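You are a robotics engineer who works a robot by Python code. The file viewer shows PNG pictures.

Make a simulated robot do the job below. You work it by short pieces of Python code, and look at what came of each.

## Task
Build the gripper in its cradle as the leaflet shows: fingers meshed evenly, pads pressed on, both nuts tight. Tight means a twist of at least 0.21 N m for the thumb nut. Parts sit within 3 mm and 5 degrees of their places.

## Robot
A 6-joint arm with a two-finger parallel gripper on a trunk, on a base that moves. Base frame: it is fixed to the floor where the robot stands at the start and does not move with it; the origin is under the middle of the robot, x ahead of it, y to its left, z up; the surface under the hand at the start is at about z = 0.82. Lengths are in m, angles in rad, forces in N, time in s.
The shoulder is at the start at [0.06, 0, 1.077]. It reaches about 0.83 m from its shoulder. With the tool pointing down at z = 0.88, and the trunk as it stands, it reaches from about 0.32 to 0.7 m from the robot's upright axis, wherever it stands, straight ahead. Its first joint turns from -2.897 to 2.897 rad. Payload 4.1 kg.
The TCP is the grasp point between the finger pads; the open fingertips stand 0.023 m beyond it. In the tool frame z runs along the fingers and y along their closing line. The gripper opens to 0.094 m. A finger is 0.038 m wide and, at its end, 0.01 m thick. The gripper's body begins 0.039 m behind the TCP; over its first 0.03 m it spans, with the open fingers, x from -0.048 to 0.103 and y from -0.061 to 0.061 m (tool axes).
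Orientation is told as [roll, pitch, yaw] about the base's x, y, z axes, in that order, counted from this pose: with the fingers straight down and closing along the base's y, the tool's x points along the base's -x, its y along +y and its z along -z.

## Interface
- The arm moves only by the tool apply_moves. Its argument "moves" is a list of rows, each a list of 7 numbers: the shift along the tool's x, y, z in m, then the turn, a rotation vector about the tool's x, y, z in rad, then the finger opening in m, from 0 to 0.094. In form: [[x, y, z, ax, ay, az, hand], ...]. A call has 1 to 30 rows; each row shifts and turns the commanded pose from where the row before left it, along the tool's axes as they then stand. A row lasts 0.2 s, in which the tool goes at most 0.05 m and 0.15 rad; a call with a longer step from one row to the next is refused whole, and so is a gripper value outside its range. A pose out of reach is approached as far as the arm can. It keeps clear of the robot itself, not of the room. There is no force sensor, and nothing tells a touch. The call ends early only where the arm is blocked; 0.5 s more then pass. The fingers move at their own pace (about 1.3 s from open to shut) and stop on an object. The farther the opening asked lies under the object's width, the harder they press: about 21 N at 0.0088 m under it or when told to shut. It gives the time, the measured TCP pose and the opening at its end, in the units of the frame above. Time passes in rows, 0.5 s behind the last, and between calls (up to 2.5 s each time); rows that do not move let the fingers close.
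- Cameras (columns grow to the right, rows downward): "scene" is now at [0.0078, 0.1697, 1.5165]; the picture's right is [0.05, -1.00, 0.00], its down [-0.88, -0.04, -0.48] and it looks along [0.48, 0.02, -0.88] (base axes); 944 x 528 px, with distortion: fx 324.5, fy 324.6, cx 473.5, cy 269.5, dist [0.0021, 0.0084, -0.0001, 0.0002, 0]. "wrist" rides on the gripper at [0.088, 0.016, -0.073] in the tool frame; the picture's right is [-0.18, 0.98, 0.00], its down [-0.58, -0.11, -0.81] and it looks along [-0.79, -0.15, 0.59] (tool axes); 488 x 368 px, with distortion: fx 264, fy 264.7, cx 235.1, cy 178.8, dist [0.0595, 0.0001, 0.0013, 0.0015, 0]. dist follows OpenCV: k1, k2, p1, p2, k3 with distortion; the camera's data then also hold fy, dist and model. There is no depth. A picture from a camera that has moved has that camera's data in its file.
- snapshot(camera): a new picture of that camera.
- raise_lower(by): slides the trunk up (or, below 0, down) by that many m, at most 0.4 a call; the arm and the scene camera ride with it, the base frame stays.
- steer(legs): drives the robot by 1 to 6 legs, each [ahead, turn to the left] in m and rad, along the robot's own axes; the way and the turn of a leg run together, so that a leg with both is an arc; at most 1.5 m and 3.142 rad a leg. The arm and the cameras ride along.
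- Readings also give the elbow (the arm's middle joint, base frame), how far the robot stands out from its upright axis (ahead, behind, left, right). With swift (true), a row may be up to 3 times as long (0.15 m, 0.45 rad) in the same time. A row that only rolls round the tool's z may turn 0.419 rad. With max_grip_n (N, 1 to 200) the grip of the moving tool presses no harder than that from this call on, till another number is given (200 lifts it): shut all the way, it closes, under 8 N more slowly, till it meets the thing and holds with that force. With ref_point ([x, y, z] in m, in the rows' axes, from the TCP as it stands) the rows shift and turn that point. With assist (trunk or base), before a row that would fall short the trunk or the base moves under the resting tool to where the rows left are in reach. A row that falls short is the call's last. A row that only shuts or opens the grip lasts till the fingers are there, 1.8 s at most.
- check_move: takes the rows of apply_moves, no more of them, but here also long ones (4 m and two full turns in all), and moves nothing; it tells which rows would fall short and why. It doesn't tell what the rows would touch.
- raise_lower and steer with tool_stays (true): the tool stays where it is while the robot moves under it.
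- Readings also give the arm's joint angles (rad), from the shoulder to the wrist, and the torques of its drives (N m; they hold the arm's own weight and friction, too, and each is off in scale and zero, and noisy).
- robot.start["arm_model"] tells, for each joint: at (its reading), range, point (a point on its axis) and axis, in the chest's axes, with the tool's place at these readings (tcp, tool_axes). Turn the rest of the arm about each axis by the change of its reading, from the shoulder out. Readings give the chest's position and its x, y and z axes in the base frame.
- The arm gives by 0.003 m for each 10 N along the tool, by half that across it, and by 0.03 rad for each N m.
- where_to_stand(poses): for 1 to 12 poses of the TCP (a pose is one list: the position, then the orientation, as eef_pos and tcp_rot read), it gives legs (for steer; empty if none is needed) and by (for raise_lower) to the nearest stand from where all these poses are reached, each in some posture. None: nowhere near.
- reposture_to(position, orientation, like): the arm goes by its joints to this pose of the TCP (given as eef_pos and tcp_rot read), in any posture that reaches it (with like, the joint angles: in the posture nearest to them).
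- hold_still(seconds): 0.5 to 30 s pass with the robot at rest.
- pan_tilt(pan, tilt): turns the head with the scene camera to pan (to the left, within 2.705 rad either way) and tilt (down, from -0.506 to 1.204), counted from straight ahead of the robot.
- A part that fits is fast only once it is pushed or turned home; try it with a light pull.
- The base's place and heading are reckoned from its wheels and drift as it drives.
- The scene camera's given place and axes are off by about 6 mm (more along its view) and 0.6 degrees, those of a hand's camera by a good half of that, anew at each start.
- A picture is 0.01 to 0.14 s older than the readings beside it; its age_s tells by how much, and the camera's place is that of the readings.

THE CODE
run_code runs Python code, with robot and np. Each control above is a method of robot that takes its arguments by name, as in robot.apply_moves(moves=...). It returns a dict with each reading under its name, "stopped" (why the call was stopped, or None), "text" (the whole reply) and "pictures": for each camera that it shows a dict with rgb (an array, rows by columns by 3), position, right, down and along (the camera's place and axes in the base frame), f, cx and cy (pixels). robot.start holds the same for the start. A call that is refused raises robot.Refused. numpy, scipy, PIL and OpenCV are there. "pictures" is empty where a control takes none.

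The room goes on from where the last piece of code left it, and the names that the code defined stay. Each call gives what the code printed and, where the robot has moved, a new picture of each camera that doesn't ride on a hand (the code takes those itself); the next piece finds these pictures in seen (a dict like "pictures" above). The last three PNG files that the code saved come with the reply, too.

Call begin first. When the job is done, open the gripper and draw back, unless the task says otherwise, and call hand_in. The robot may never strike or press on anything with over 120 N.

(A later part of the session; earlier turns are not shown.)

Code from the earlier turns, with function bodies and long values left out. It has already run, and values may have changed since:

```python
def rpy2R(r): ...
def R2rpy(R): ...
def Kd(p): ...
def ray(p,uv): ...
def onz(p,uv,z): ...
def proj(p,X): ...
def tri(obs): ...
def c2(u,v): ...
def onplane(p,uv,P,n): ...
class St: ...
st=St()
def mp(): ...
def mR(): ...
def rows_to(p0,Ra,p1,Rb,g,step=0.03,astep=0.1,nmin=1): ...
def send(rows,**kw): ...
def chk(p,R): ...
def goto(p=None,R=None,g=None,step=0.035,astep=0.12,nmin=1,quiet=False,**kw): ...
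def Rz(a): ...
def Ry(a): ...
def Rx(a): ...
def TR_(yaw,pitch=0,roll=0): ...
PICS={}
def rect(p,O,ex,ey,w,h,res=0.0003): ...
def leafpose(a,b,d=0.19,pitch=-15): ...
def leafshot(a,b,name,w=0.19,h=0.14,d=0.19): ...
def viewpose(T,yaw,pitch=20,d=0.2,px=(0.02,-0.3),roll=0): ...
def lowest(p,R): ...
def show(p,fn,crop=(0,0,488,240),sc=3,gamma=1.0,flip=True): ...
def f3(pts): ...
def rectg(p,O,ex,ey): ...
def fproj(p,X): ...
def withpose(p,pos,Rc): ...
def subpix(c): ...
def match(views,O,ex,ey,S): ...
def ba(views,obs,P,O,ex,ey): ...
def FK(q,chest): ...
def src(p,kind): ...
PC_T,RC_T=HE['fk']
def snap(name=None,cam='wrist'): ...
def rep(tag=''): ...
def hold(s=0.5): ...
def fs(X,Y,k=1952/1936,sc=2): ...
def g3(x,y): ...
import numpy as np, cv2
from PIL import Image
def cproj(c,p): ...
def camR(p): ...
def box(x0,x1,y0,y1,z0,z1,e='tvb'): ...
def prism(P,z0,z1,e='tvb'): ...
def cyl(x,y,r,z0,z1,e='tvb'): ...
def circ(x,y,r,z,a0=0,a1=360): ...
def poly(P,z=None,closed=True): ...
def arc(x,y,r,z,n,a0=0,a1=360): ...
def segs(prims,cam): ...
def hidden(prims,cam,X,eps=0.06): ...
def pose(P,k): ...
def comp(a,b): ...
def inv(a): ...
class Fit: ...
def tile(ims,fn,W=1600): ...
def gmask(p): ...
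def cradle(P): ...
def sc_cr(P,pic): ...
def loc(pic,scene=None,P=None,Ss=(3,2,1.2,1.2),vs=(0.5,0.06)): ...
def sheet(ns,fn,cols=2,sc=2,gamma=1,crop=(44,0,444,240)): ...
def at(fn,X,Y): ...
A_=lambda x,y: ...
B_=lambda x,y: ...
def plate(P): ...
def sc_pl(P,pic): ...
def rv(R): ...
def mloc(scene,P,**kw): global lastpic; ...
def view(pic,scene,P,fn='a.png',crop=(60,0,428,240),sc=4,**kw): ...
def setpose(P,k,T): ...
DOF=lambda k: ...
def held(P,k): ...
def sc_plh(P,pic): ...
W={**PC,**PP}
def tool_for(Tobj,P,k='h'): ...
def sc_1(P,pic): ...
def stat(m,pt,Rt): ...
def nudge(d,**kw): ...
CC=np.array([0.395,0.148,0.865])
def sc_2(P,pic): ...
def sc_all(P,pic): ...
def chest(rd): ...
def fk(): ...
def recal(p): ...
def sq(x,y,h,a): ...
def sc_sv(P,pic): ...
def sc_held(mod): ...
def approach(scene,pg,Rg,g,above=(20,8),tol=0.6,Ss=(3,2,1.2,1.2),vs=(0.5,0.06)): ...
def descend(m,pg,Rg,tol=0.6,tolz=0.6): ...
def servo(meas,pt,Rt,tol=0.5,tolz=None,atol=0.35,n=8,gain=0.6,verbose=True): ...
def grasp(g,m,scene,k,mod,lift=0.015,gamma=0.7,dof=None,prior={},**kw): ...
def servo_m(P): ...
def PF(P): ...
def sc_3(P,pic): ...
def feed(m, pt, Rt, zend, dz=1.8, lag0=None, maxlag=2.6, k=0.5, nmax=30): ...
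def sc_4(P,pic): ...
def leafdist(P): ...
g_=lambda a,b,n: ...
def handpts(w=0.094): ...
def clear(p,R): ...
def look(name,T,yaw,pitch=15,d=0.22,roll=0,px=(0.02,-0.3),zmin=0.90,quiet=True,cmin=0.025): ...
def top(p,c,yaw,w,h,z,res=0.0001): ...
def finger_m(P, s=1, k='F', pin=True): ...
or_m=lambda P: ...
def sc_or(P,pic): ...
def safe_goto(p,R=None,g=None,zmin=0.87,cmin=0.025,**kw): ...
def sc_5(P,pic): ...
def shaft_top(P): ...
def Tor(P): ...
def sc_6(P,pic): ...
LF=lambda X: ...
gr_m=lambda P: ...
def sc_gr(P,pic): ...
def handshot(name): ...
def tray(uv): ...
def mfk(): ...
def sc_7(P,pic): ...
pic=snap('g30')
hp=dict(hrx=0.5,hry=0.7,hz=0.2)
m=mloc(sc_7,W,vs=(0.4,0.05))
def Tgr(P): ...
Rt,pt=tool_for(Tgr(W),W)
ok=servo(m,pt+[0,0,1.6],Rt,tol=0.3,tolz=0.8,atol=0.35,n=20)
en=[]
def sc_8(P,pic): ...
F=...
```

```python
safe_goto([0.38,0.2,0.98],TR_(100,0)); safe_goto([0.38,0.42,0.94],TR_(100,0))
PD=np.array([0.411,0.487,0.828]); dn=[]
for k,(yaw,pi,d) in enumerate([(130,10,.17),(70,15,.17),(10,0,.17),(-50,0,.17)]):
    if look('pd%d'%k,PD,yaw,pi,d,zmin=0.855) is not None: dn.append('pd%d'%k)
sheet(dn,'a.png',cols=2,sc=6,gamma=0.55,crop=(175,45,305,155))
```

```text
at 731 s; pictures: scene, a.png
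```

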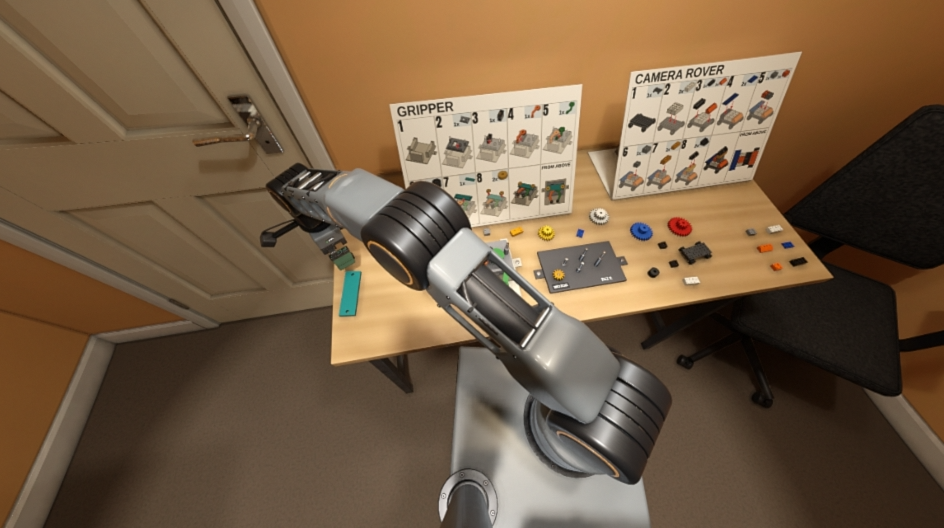

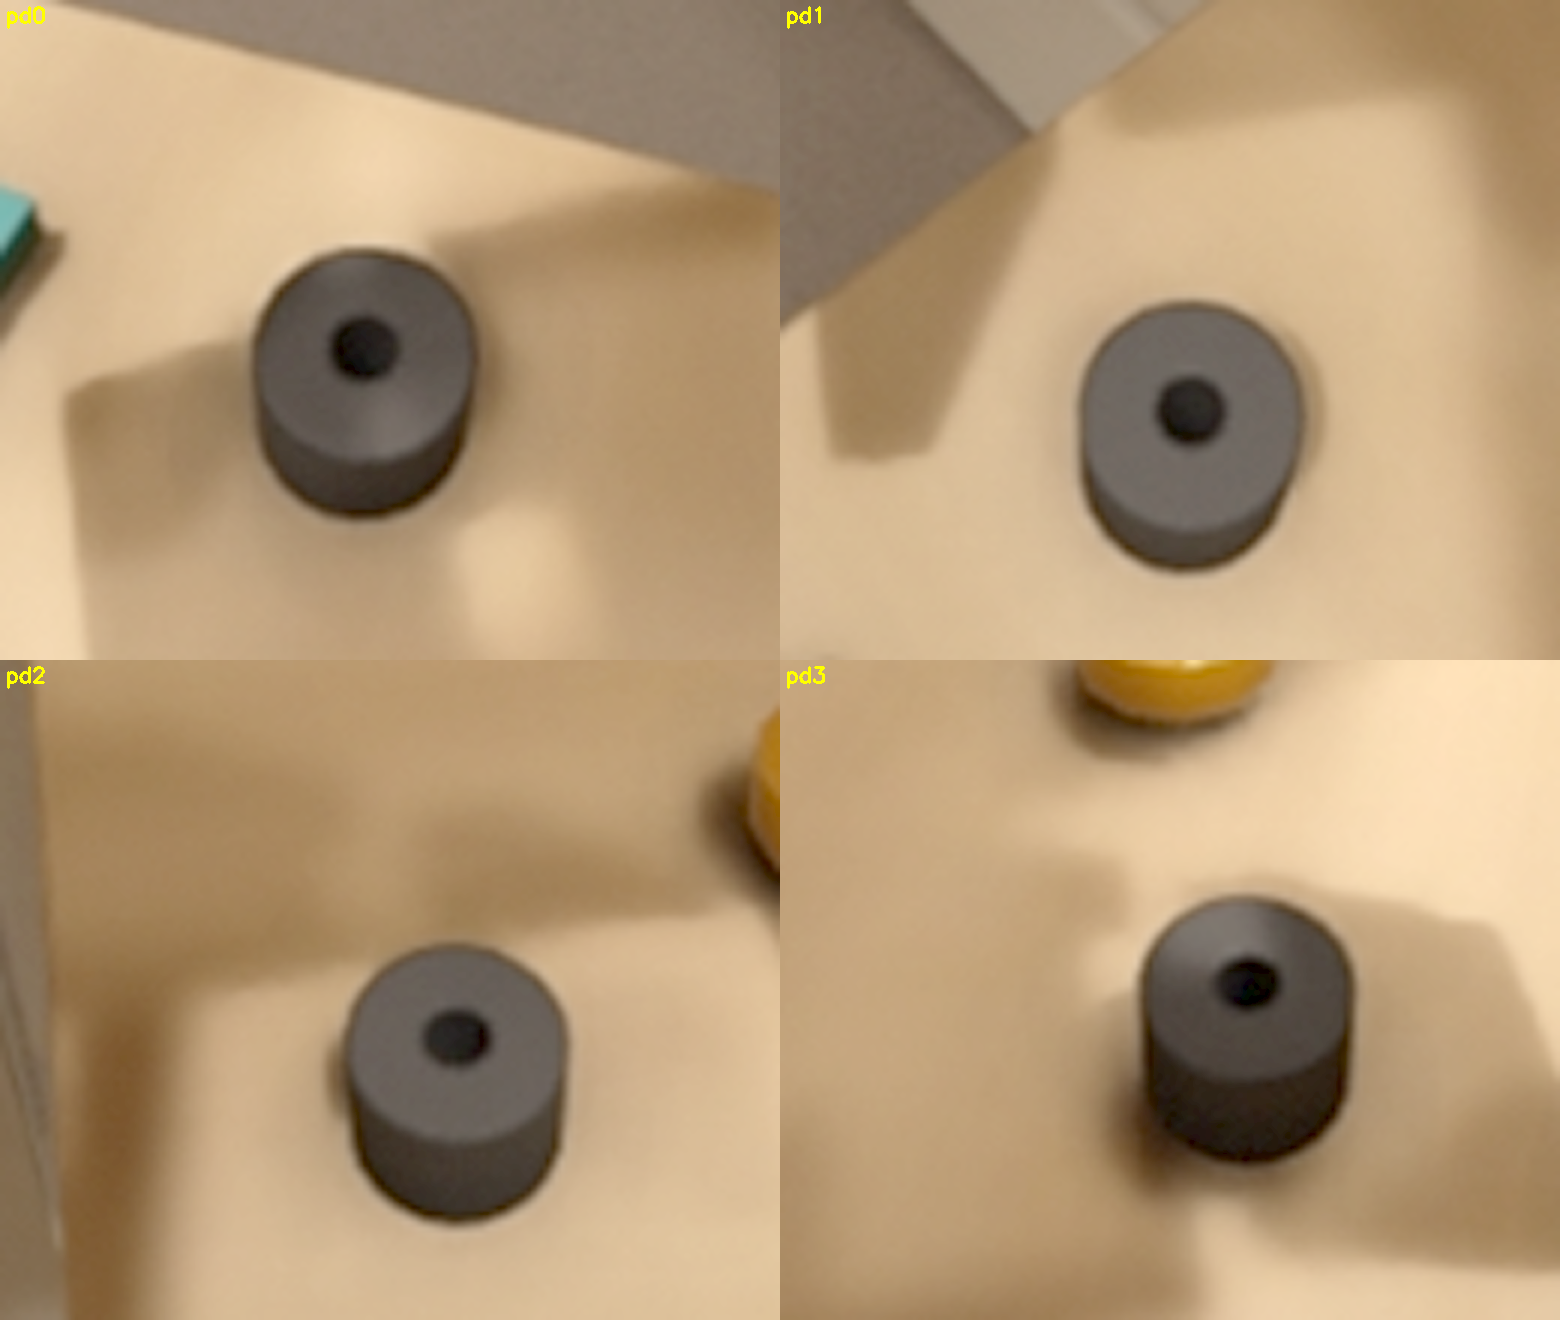

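```python
X,e=tri([A_(365,348),A_(1191,410),A_(456,1037),A_(1248,983)]); print(X,np.abs(e).max())
def pad_m(P): return [cyl(0,0,P['DR'],0,P['Dh']),circ(0,0,P['Dr'],P['Dh'])]
W.update(Dx=X[0]*1e3,Dy=X[1]*1e3,Dz=820.,DR=10.5,Dh=X[2]*1e3-820,Dr=3.1)
def sc_pd(P,pic): return [(pose(P,'D'),pad_m(P),'w')]
F=Fit(sc_pd,W,[PICS[n] for n in dn],(PC_T,RC_T),gmask).run(['Dx','Dy','Dz','DR','Dh','Dr'],Ss=(3,2,1.5,1.2),vs=(0.3,0.05),prior=dict(Dz=0.5)); W.update(F.P)
def pick_round(k,scene,mod,yaw,hz,g0,g1,hx=0.,above=(24,12),gamma=0.55,**kw):
    Rg=TR_(yaw); pg=pose(W,k)[1]+Rz(yaw)@[-hx,0,-hz]; W[k+'rz']=W.get(k+'rz',yaw)
    safe_goto(pg*1e-3+[0,0,0.05],Rg,g=g0,zmin=0.85,**kw)
    m=approach(scene,pg,Rg,g0,above=above,tol=0.8)
    nudge([0,0,-(above[-1]-6)],step=0.003)
    descend(m,pg,Rg,tol=0.7,tolz=0.7)
    return m
m=pick_round('D',sc_pd,pad_m,10,-26.5,0.036,0.0)
W['Drz']=10.
grasp(0.005,m,sc_pd,'D',pad_m,dof=['hx','hy','hz','hry'],prior=dict(hry=0.7,hz=0.25),gamma=0.55)
```

```text
[0.4081 0.4852 0.8341] 1.0
n [75, 73, 78, 78] med|r| [0.12, 0.13, 0.14, 0.13]
Dx 408.19(0.18)  Dy 485.22(0.17)  Dz 820.27(0.32)  DR 10.79(0.05)  Dh 13.81(0.25)  Dr 3.25(0.07)
 servo 1 err [-0.15  0.58 -0.05] [-0.3   0.23 -0.03] cmd-true [-0.1 -2.  -3.5]
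 servo 1 err [-0.21  0.38  0.06] [ 0.21  0.26 -0.02] cmd-true [-0.3 -1.5 -3.5]
 servo 2 err [-0.12  0.21  0.01] [ 0.21  0.26 -0.02] cmd-true [-0.5 -0.9 -2.9]
gripped fk [0.4082 0.4849 0.8461] err [0.4 0.8 2.3] rot [ 0.5  -0.19  0.03] w 0.0212 q [-0.948, 1.114, 0.0, 1.052, 0.0, 0.97, 0.773] tq [0.12, -21.26, 0.36, -6.86, 0.05, -0.03, 0.06]
before [np.float64(-0.19), np.float64(0.36), np.float64(-26.47), np.float64(0.25), np.float64(0.22), np.float64(-0.02)]
n [40] med|r| [0.22]
hx -0.06(0.29)  hy -0.02(0.18)  hz -26.45(0.24)  hry 0.36(0.58)
at 748 s; pictures: scene, a.png
```

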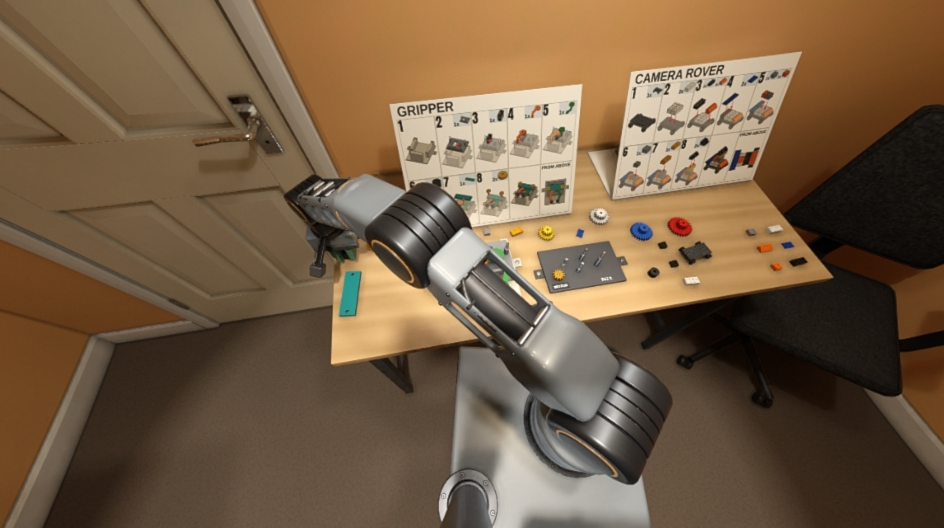

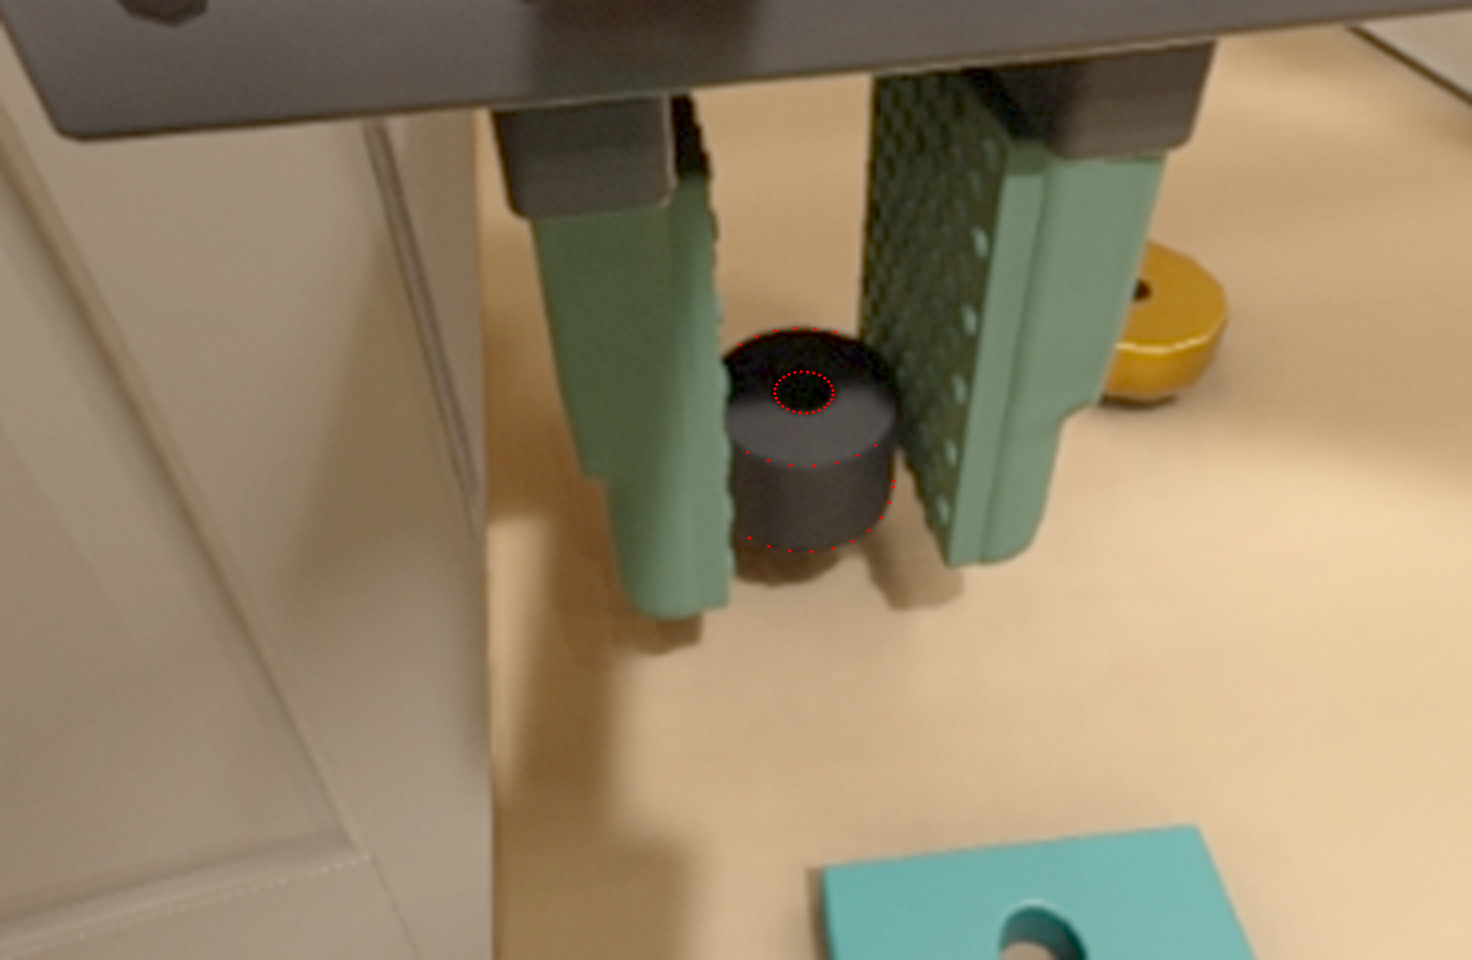

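```python
W.update(hrx=0.,hry=0.25,hrz=0.,hx=-0.1,hy=0.)
def sc_9(P,pic): return sc_8(P,pic)+[(held(P,'h'),pad_m(P),'t')]
def tipT(P,k,z):
    T=comp(PF(P),pose(P,k)); return T[0]@np.array([-P['FL'],0,z])+T[1]
def target_round(pos,yaw): return tool_for((Rz(yaw),pos),W)
Rt,pt=target_round(tipT(W,'O',W['FP']+0.8),103); print(pt)
goto(st.p+[-0.01,-0.01,0.05],step=0.012,quiet=True)
safe_goto([0.35,0.33,0.98],TR_(60,0),zmin=0.86); safe_goto([pt[0]*1e-3,pt[1]*1e-3,0.98],Rt)
print(chk(pt*1e-3-[0,0,0.02],Rt))
goto(pt*1e-3+[0,0,0.022],Rt,step=0.01,quiet=True);hold(1)
pic=snap('p30')
F=Fit(sc_9,W,[pic],(PC_T,RC_T),gmask).run(['hx','hy','hz','Ox','Oy','Orz','Grz'],Ss=(3,2,1.2,1.2),prior=dict(hz=0.15,Ox=.3,Oy=.3)); print(F.d); rep()
view(pic,sc_9,W,gamma=0.6)
```

```text
[314.1115 148.7321 921.8334]
every row is in reach
n [1001] med|r| [0.23]
hx 0.08(0.18)  hy -0.01(0.19)  hz -26.47(0.15)  Ox -5.95(0.08)  Oy 19.59(0.10)  Orz 0.40(0.11)  Grz 1.33(0.13)
[array([-0.0067,  0.4287,  0.0832,  0.087 , -0.0631, -0.0207])]
 fk [0.3116 0.1502 0.9453] err [-2.6  1.5  1.5] rot [ 0.34 -0.42  0.  ] w 0.0212 q [-0.534, 0.12, 0.0, 2.433, 0.01, 0.578, -1.272] tq [0.0, -8.5, 0.45, -5.07, 0.0, -0.03, 0.06]
at 756 s; pictures: scene, a.png
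```

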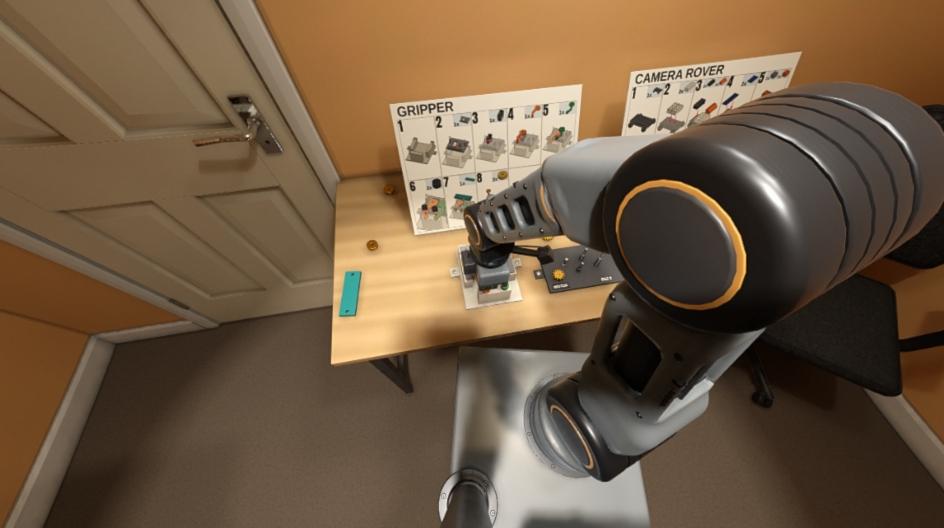

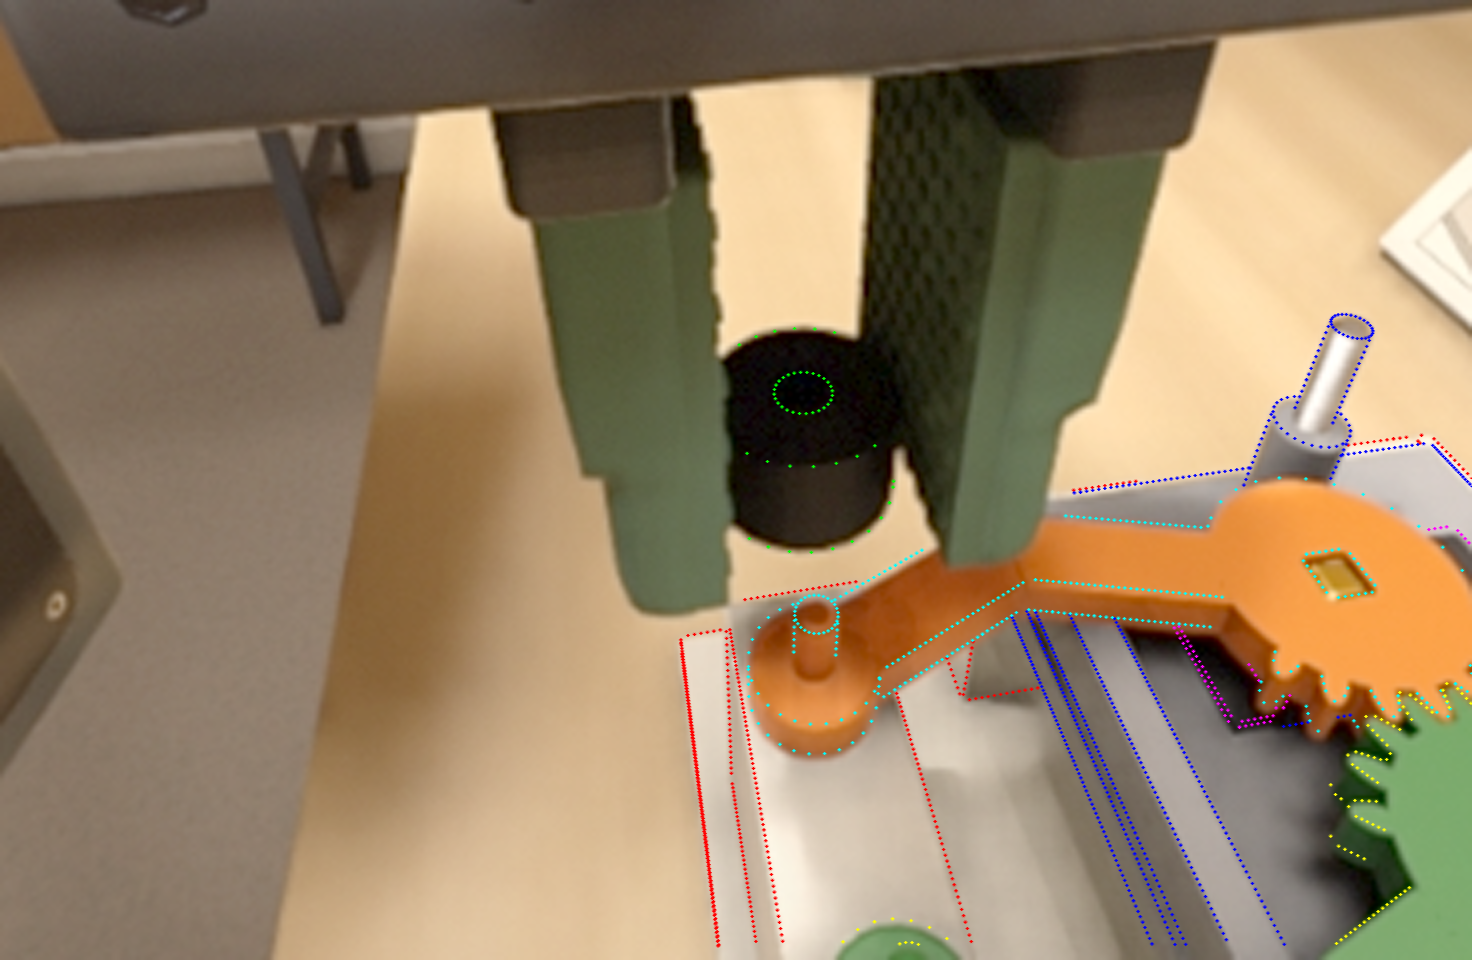

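```python
PICS['p30']['hold']=1
def sc_mix(P,pic): return sc_9(P,pic) if pic.get('hold') else sc_8(P,pic)
W.update(Orx=0,Ory=0,Grx=0,Gry=0,Oz=20.5)
F=Fit(sc_mix,W,[PICS[n] for n in en+['p30']],(PC_T,RC_T),gmask).run(['Px','Py','Prz','Ox','Oy','Oz','Orz','Gx','Gy','Gz','Grz','FL','FP','Fp','Fr','hx'],Ss=(2,1.5,1.2),vs=(0.3,0.05)); W.update(F.P)
Rt,pt=target_round(tipT(W,'O',W['FP']+0.8),103); print(pt)
m=mloc(sc_9,W,vs=(0.4,0.05))
servo(m,pt+[0,0,18],Rt,tol=0.7,tolz=1.5,atol=0.35,n=5)
for a in (11,5):
    nudge([0,0,-6.5],step=0.004); servo(m,pt+[0,0,a],Rt,tol=0.7,tolz=1.5,atol=0.35,n=5)
view(lastpic,sc_9,W,gamma=0.6,fn='b.png')
ok=servo(m,pt+[0,0,1.2],Rt,tol=0.3,tolz=0.8,atol=0.4,n=20)
stat(m,pt,Rt)
if ok: print(feed(m,pt,Rt,-11.5,dz=1.2,maxlag=2.4))
view(lastpic,sc_9,W,gamma=0.6)
```

```text
n [1166, 1161, 1261, 1066, 1001] med|r| [0.24, 0.22, 0.21, 0.25, 0.22]
Px -0.42(0.04)  Py -0.43(0.04)  Prz 0.08(0.04)  Ox -5.96(0.06)  Oy 19.62(0.05)  Oz 20.73(0.08)  Orz 0.29(0.07)  Gx -5.56(0.06)  Gy -19.61(0.06)  Gz 20.67(0.09)  Grz 1.33(0.07)  FL 78.12(0.07)  FP 17.25(0.20)  Fp 2.94(0.06)  Fr 8.94(0.04)  hx 0.05(0.13)
[314.1706 148.5628 921.7336]
 servo 2 err [-0.55 -0.09 -0.89] [ 0.14  0.01 -0.01] cmd-true [ 1.4 -1.7 -2. ]
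 servo 0 err [-0.53 -0.25 -0.45] [ 0.11  0.05 -0.  ] cmd-true [ 1.5 -1.9 -1. ]
 servo 3 err [-0.07  0.19 -0.35] [ 0.11 -0.05  0.07] cmd-true [ 0.6 -2.1 -2.4]
 servo 3 err [0.04 0.01 0.51] [0.07 0.01 0.07] cmd-true [ 0.7 -2.  -1.4]
at [-0.04  0.    0.69] [-0.07  0.01 -0.07] cmd-true [ 0.2 -2.1 -1.4] [0.19, -9.17, 0.35, -4.68, 0.0, -0.03, 0.05] 0.0212
at [-0.04  0.08 -0.44] [-0.07  0.   -0.07] cmd-true [ 0.2 -2.1 -1.5] [0.05, -9.31, 0.28, -4.55, 0.0, -0.02, 0.06] 0.0212
at [-0.04  0.16 -1.56] [-0.07 -0.   -0.07] cmd-true [ 0.2 -2.2 -1.6] [0.11, -9.39, 0.33, -4.63, 0.01, -0.04, 0.06] 0.0212
at [-0.05  0.23 -2.67] [-0.06  0.   -0.07] cmd-true [ 0.2 -2.3 -1.7] [0.23, -9.54, 0.29, -4.5, 0.01, -0.03, 0.05] 0.0212
at [-0.    0.36 -4.21] [-0.1   0.05 -0.08] cmd-true [ 0.2 -2.5 -1.3] [0.04, -9.51, 0.44, -4.45, 0.03, -0.01, 0.05] 0.0212
at [-0.04  0.43 -5.39] [-0.07 -0.   -0.08] cmd-true [ 0.2 -2.8 -1.3] [0.22, -9.59, 0.32, -4.41, 0.0, -0.03, 0.07] 0.0212
at [ 1.01  0.08 -6.58] [-0.09  0.02 -0.02] cmd-true [-0.8 -2.7 -1.4] [0.25, -9.31, 0.21, -4.43, 0.0, -0.04, 0.08] 0.0212
at [-0.32 -0.81 -7.66] [-0.05 -0.05  0.02] cmd-true [-0.  -1.8 -1.5] [0.21, -9.35, 0.39, -4.53, 0.0, -0.02, 0.08] 0.0212
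at [-0.56 -0.36 -8.73] [-0.07 -0.03 -0.02] cmd-true [ 0.4 -1.8 -1.6] [0.04, -8.96, 0.32, -4.27, 0.05, 0.07, 0.05] 0.0212
at [-0.49 -0.26 -9.87] [-0.06 -0.02  0.04] cmd-true [ 0.6 -1.7 -1.7] [0.19, -9.27, 0.52, -4.33, 0.0, 0.0, 0.05] 0.0212
at [  0.68   0.65 -11.04] [-0.06 -0.04 -0.02] cmd-true [-0.3 -2.5 -1.7] [0.11, -9.84, 0.41, -4.34, 0.02, -0.01, 0.06] 0.0212
at [  0.45  -0.58 -11.25] [ 0.08 -0.17  0.19] cmd-true [-0.4 -1.6 -2.5] [0.82, -8.75, 0.32, -3.52, -0.06, 0.11, 0.16] 0.0212
(True, array([  0.4542,  -0.5751, -11.2461]))
at 777 s; pictures: scene, b.png, a.png
```

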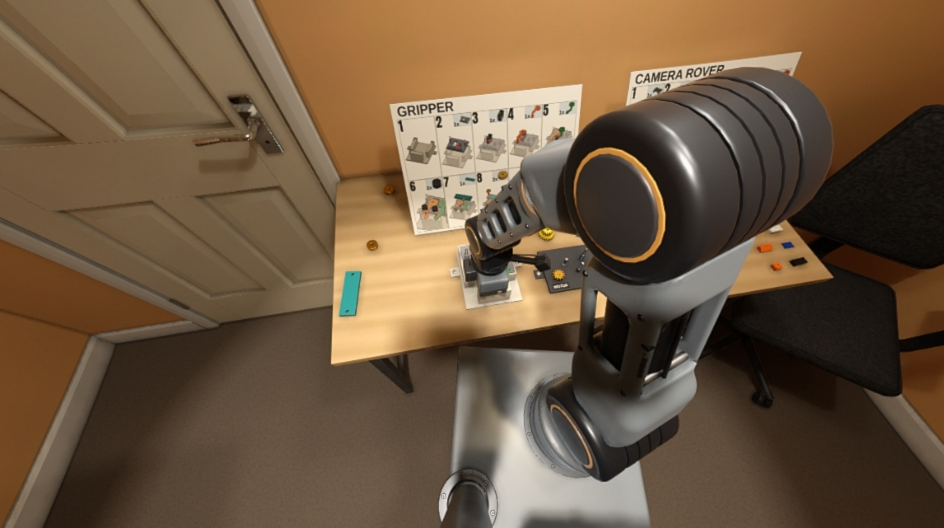

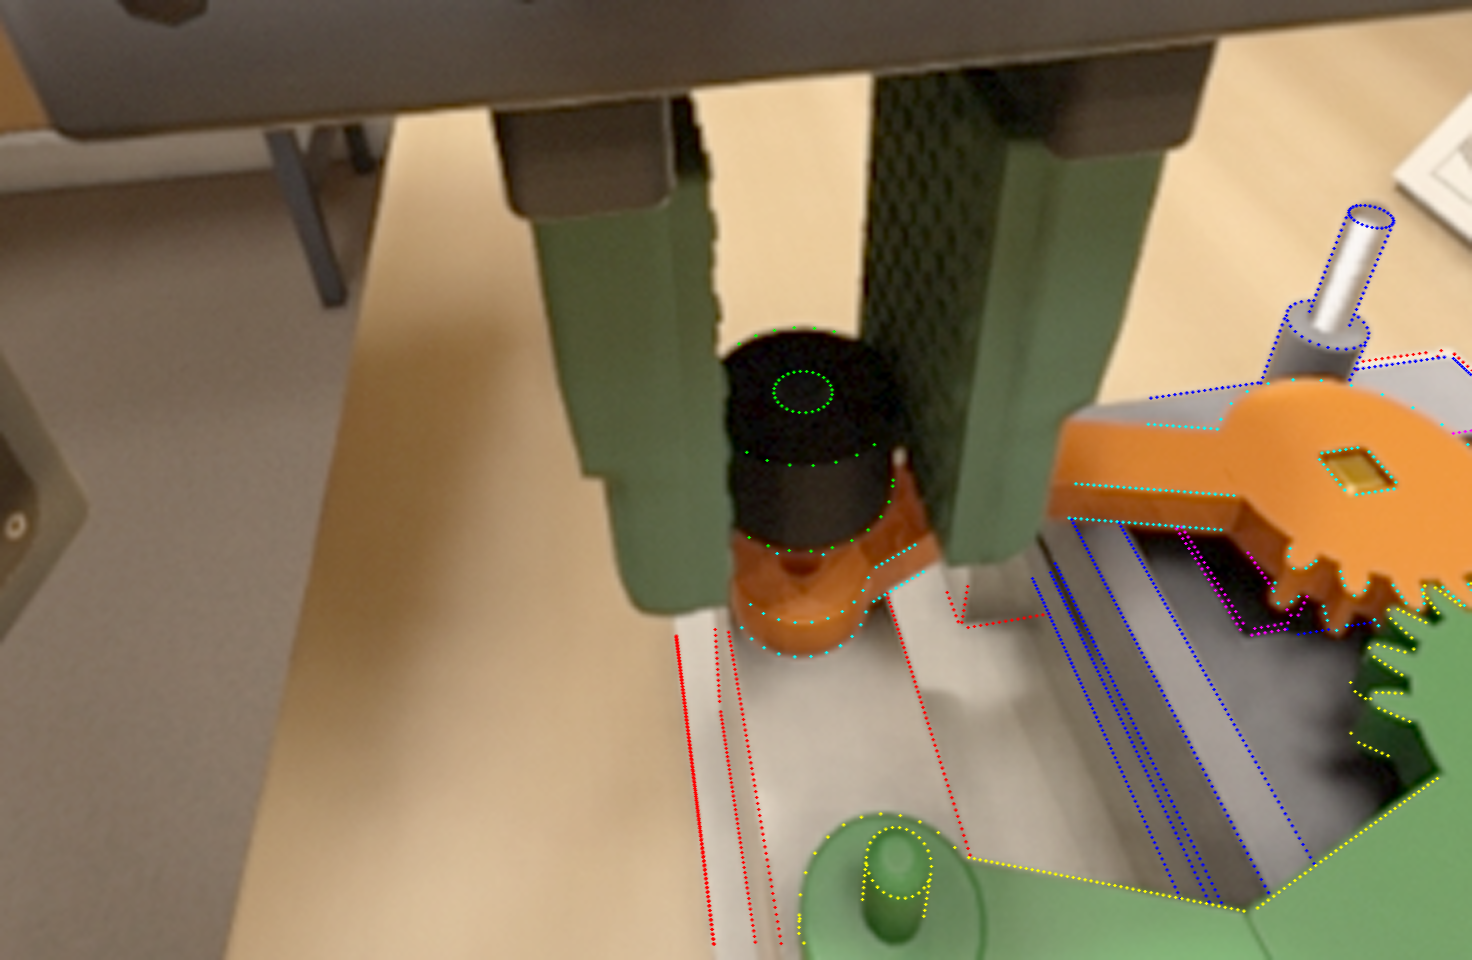

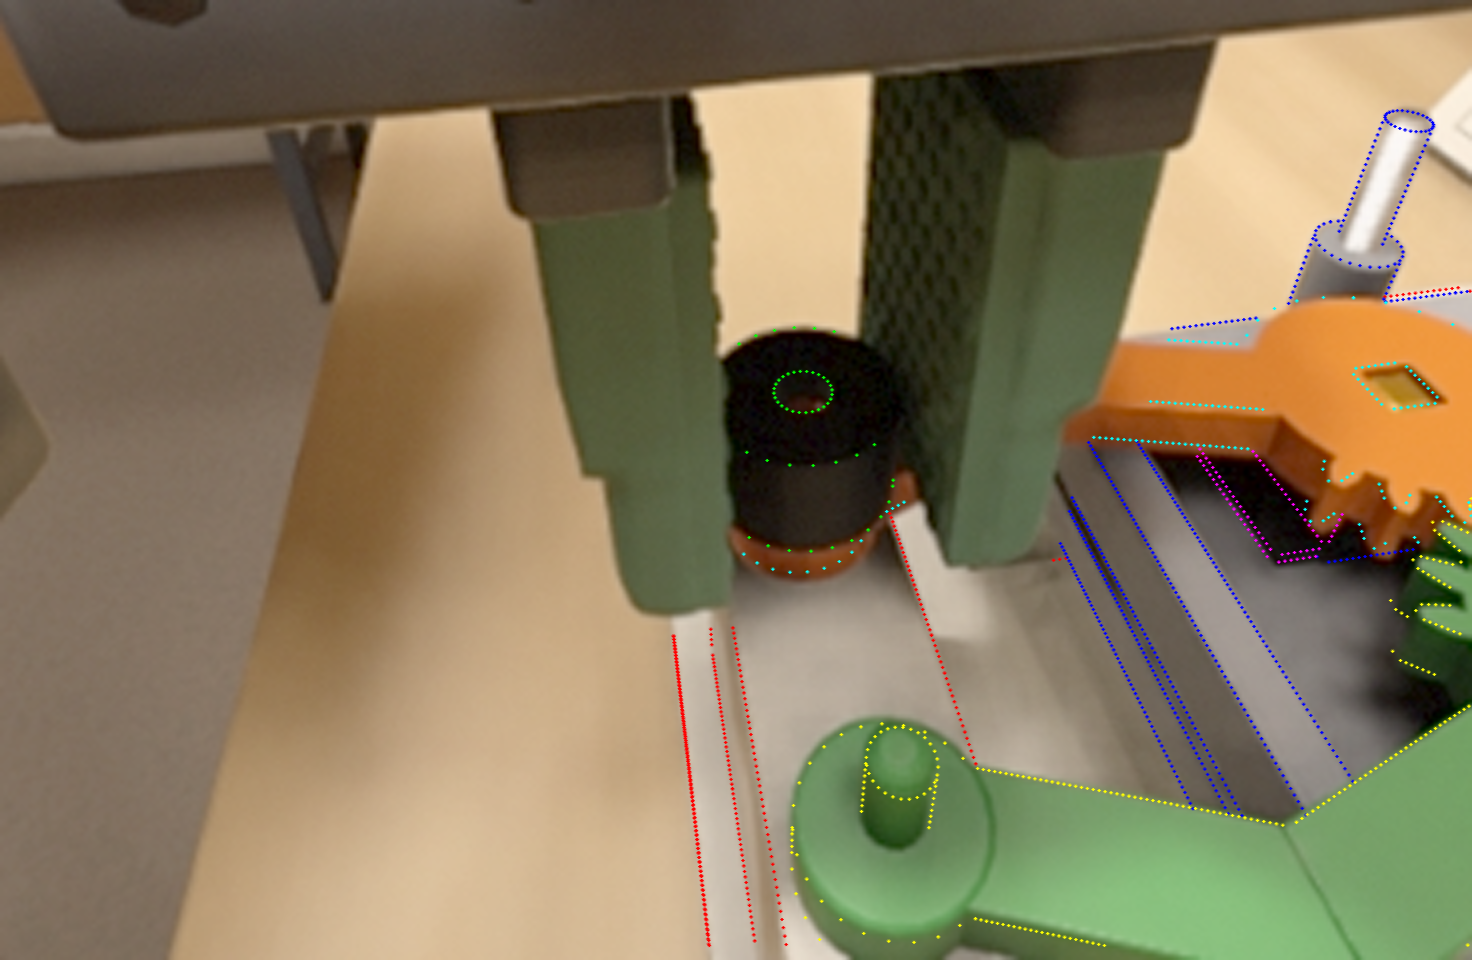

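```python
def inhand(scene,extra=[],prior={}):
    pr=dict(hx=0.15,hy=0.1);pr.update(prior)
    F=Fit(scene,W,[lastpic],(PC_T,RC_T),gmask).run(['hx','hy','hz']+extra,Ss=(3,2,1.2,1.2),prior=pr,verbose=False); print('    ',{k:round(float(F.P[k]),2) for k in ['hx','hz']+extra}); return F
for i in range(6):
    nudge([0,0,-1.6]); e=stat(m,pt,Rt); inhand(sc_9)
view(lastpic,sc_9,W,gamma=0.6,dots=False)
```

```text
at [  0.6   -0.64 -11.45] [ 0.06 -0.1   0.25] cmd-true [-0.6 -1.6 -3.9] [0.9, -7.1, 0.36, -2.74, -0.11, -0.01, 0.15] 0.0212
     {'hx': 0.06, 'hz': -26.54}
at [  0.56  -0.75 -11.45] [ 0.1  -0.2   0.13] cmd-true [-0.5 -1.4 -5.5] [0.85, -5.48, 0.35, -2.11, -0.12, -0.12, 0.16] 0.0212
     {'hx': 0.07, 'hz': -26.5}
at [  0.64  -0.5  -11.86] [ 0.01 -0.22  0.17] cmd-true [-0.6 -1.7 -6.7] [0.36, -4.47, 0.43, -0.82, -0.06, 0.14, 0.12] 0.0211
     {'hx': 0.05, 'hz': -26.33}
at [  0.63  -0.71 -12.38] [-0.04 -0.18  0.04] cmd-true [-0.6 -1.5 -7.8] [0.17, -4.48, 0.41, -1.85, 0.02, -0.33, 0.08] 0.0211
     {'hx': 0.05, 'hz': -25.64}
at [  0.77  -0.5  -13.76] [-0.05 -0.13  0.01] cmd-true [-0.8 -1.7 -8. ] [-0.01, -4.24, 0.37, -1.96, 0.02, -0.36, 0.05] 0.021
     {'hx': 0.05, 'hz': -28.14}
at [  1.02  -0.74 -15.19] [-0.04 -0.08  0.  ] cmd-true [-1.  -1.5 -8.1] [0.55, -3.86, 0.38, -1.2, -0.14, -0.18, 0.07] 0.0211
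     {'hx': 0.05, 'hz': -28.04}
at 783 s; pictures: scene, a.png
```

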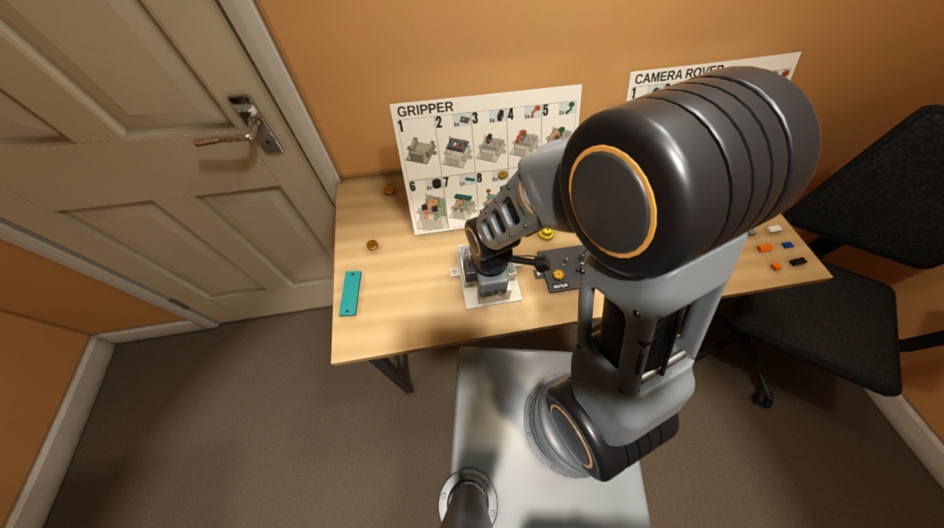

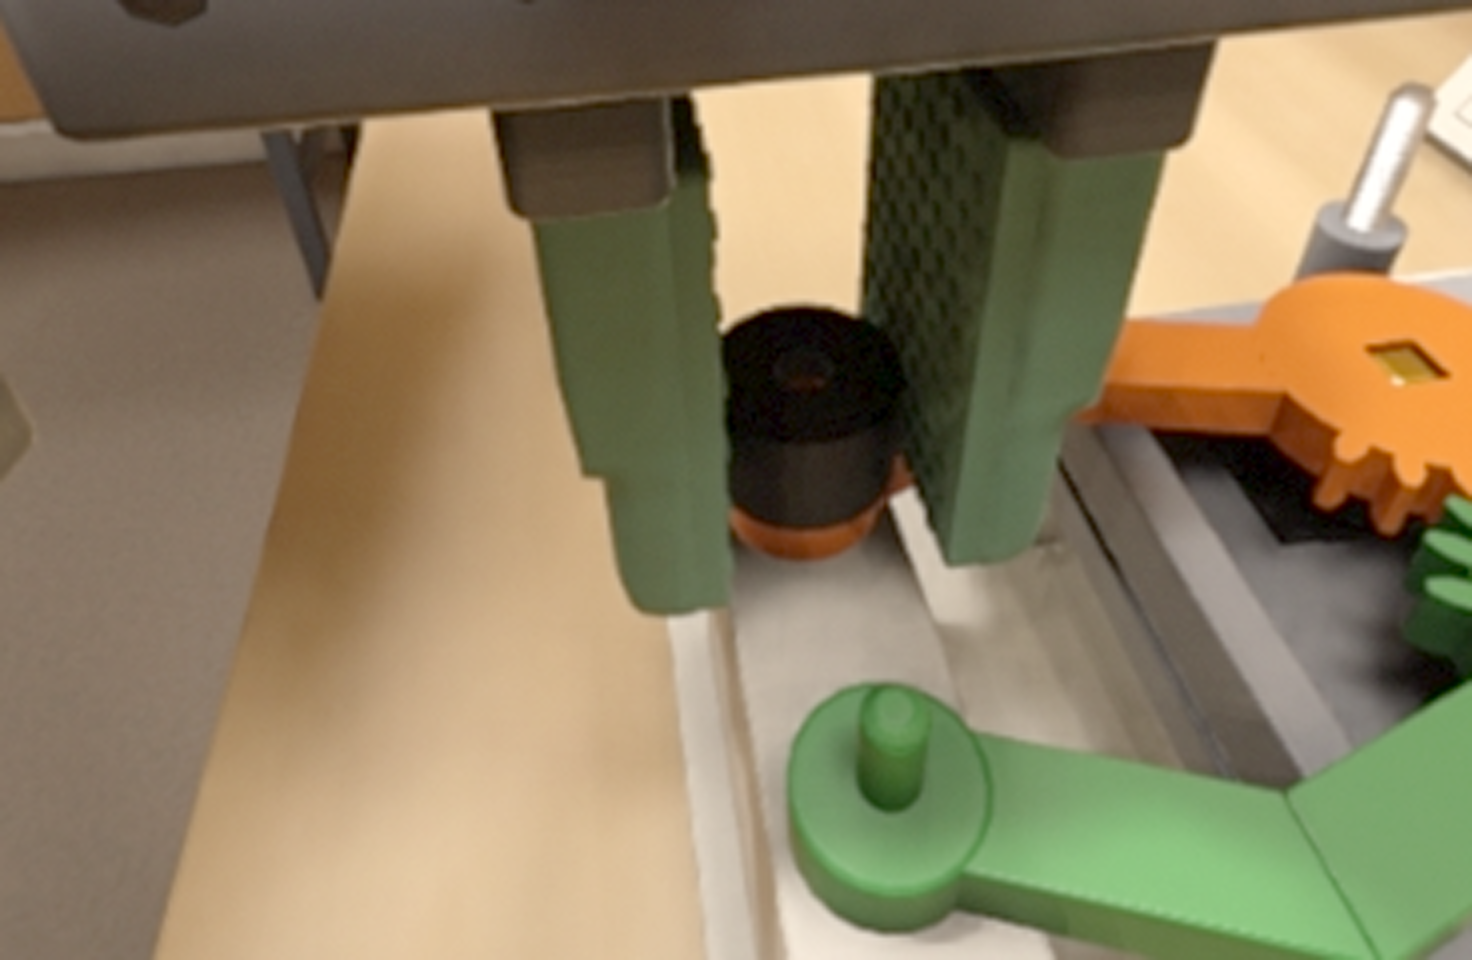

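```python
nudge([0,0,6.3],step=0.003);stat(m,pt,Rt)
goto(g=0.032,quiet=True);hold(1)
nudge([0,0,20],step=0.004); nudge([0,0,30],step=0.01); goto(g=0.094,quiet=True)
TP=tipT(W,'O',12)*1e-3; fn=[]
for k,(yaw,pi,d) in enumerate([(120,-10,.18),(190,0,.18),(-70,-15,.18)]):
    if k==2: safe_goto([0.34,0.17,0.98],TR_(60,0))
    if look('f%d'%k,TP,yaw,pi,d,zmin=0.905) is not None: fn.append('f%d'%k)
def padT(P,k,z): return comp(comp(PF(P),pose(P,k)),(np.eye(3),np.array([-P['FL'],0,z])))
W['D1']=7.6
def sc_10(P,pic): return sc_8(P,pic)+[(padT(P,'O',P['D1']),pad_m(P),'w')]
F=Fit(sc_10,W,[PICS[n] for n in fn],(PC_T,RC_T),gmask).run(['Px','Py','Prz','Ox','Oy','Oz','Orz','Gx','Gy','Gz','Grz','D1'],Ss=(4,3,2,1.2,1.2),vs=(0.3,0.05)); W.update(F.P)
tile([F.draw(i,sc=6,gamma=.6,crop=(190,50,320,150),dots=d) for i in range(len(fn)) for d in(0,1)],'a.png')
```

```text
at [  0.14  -0.39 -14.83] [-0.11 -0.11 -0.05] cmd-true [-0.1 -1.8 -2.2] [-0.08, -8.38, 0.44, -3.19, 0.07, 0.14, 0.07] 0.0211
n [837, 578, 817] med|r| [0.21, 0.2, 0.23]
Px -0.40(0.06)  Py -0.68(0.10)  Prz 0.09(0.08)  Ox -5.06(0.06)  Oy 19.96(0.10)  Oz 20.54(0.08)  Orz 0.81(0.12)  Gx -5.43(0.09)  Gy -19.54(0.12)  Gz 20.47(0.09)  Grz -0.40(0.13)  D1 7.63(0.10)
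at 808 s; pictures: scene, a.png
```

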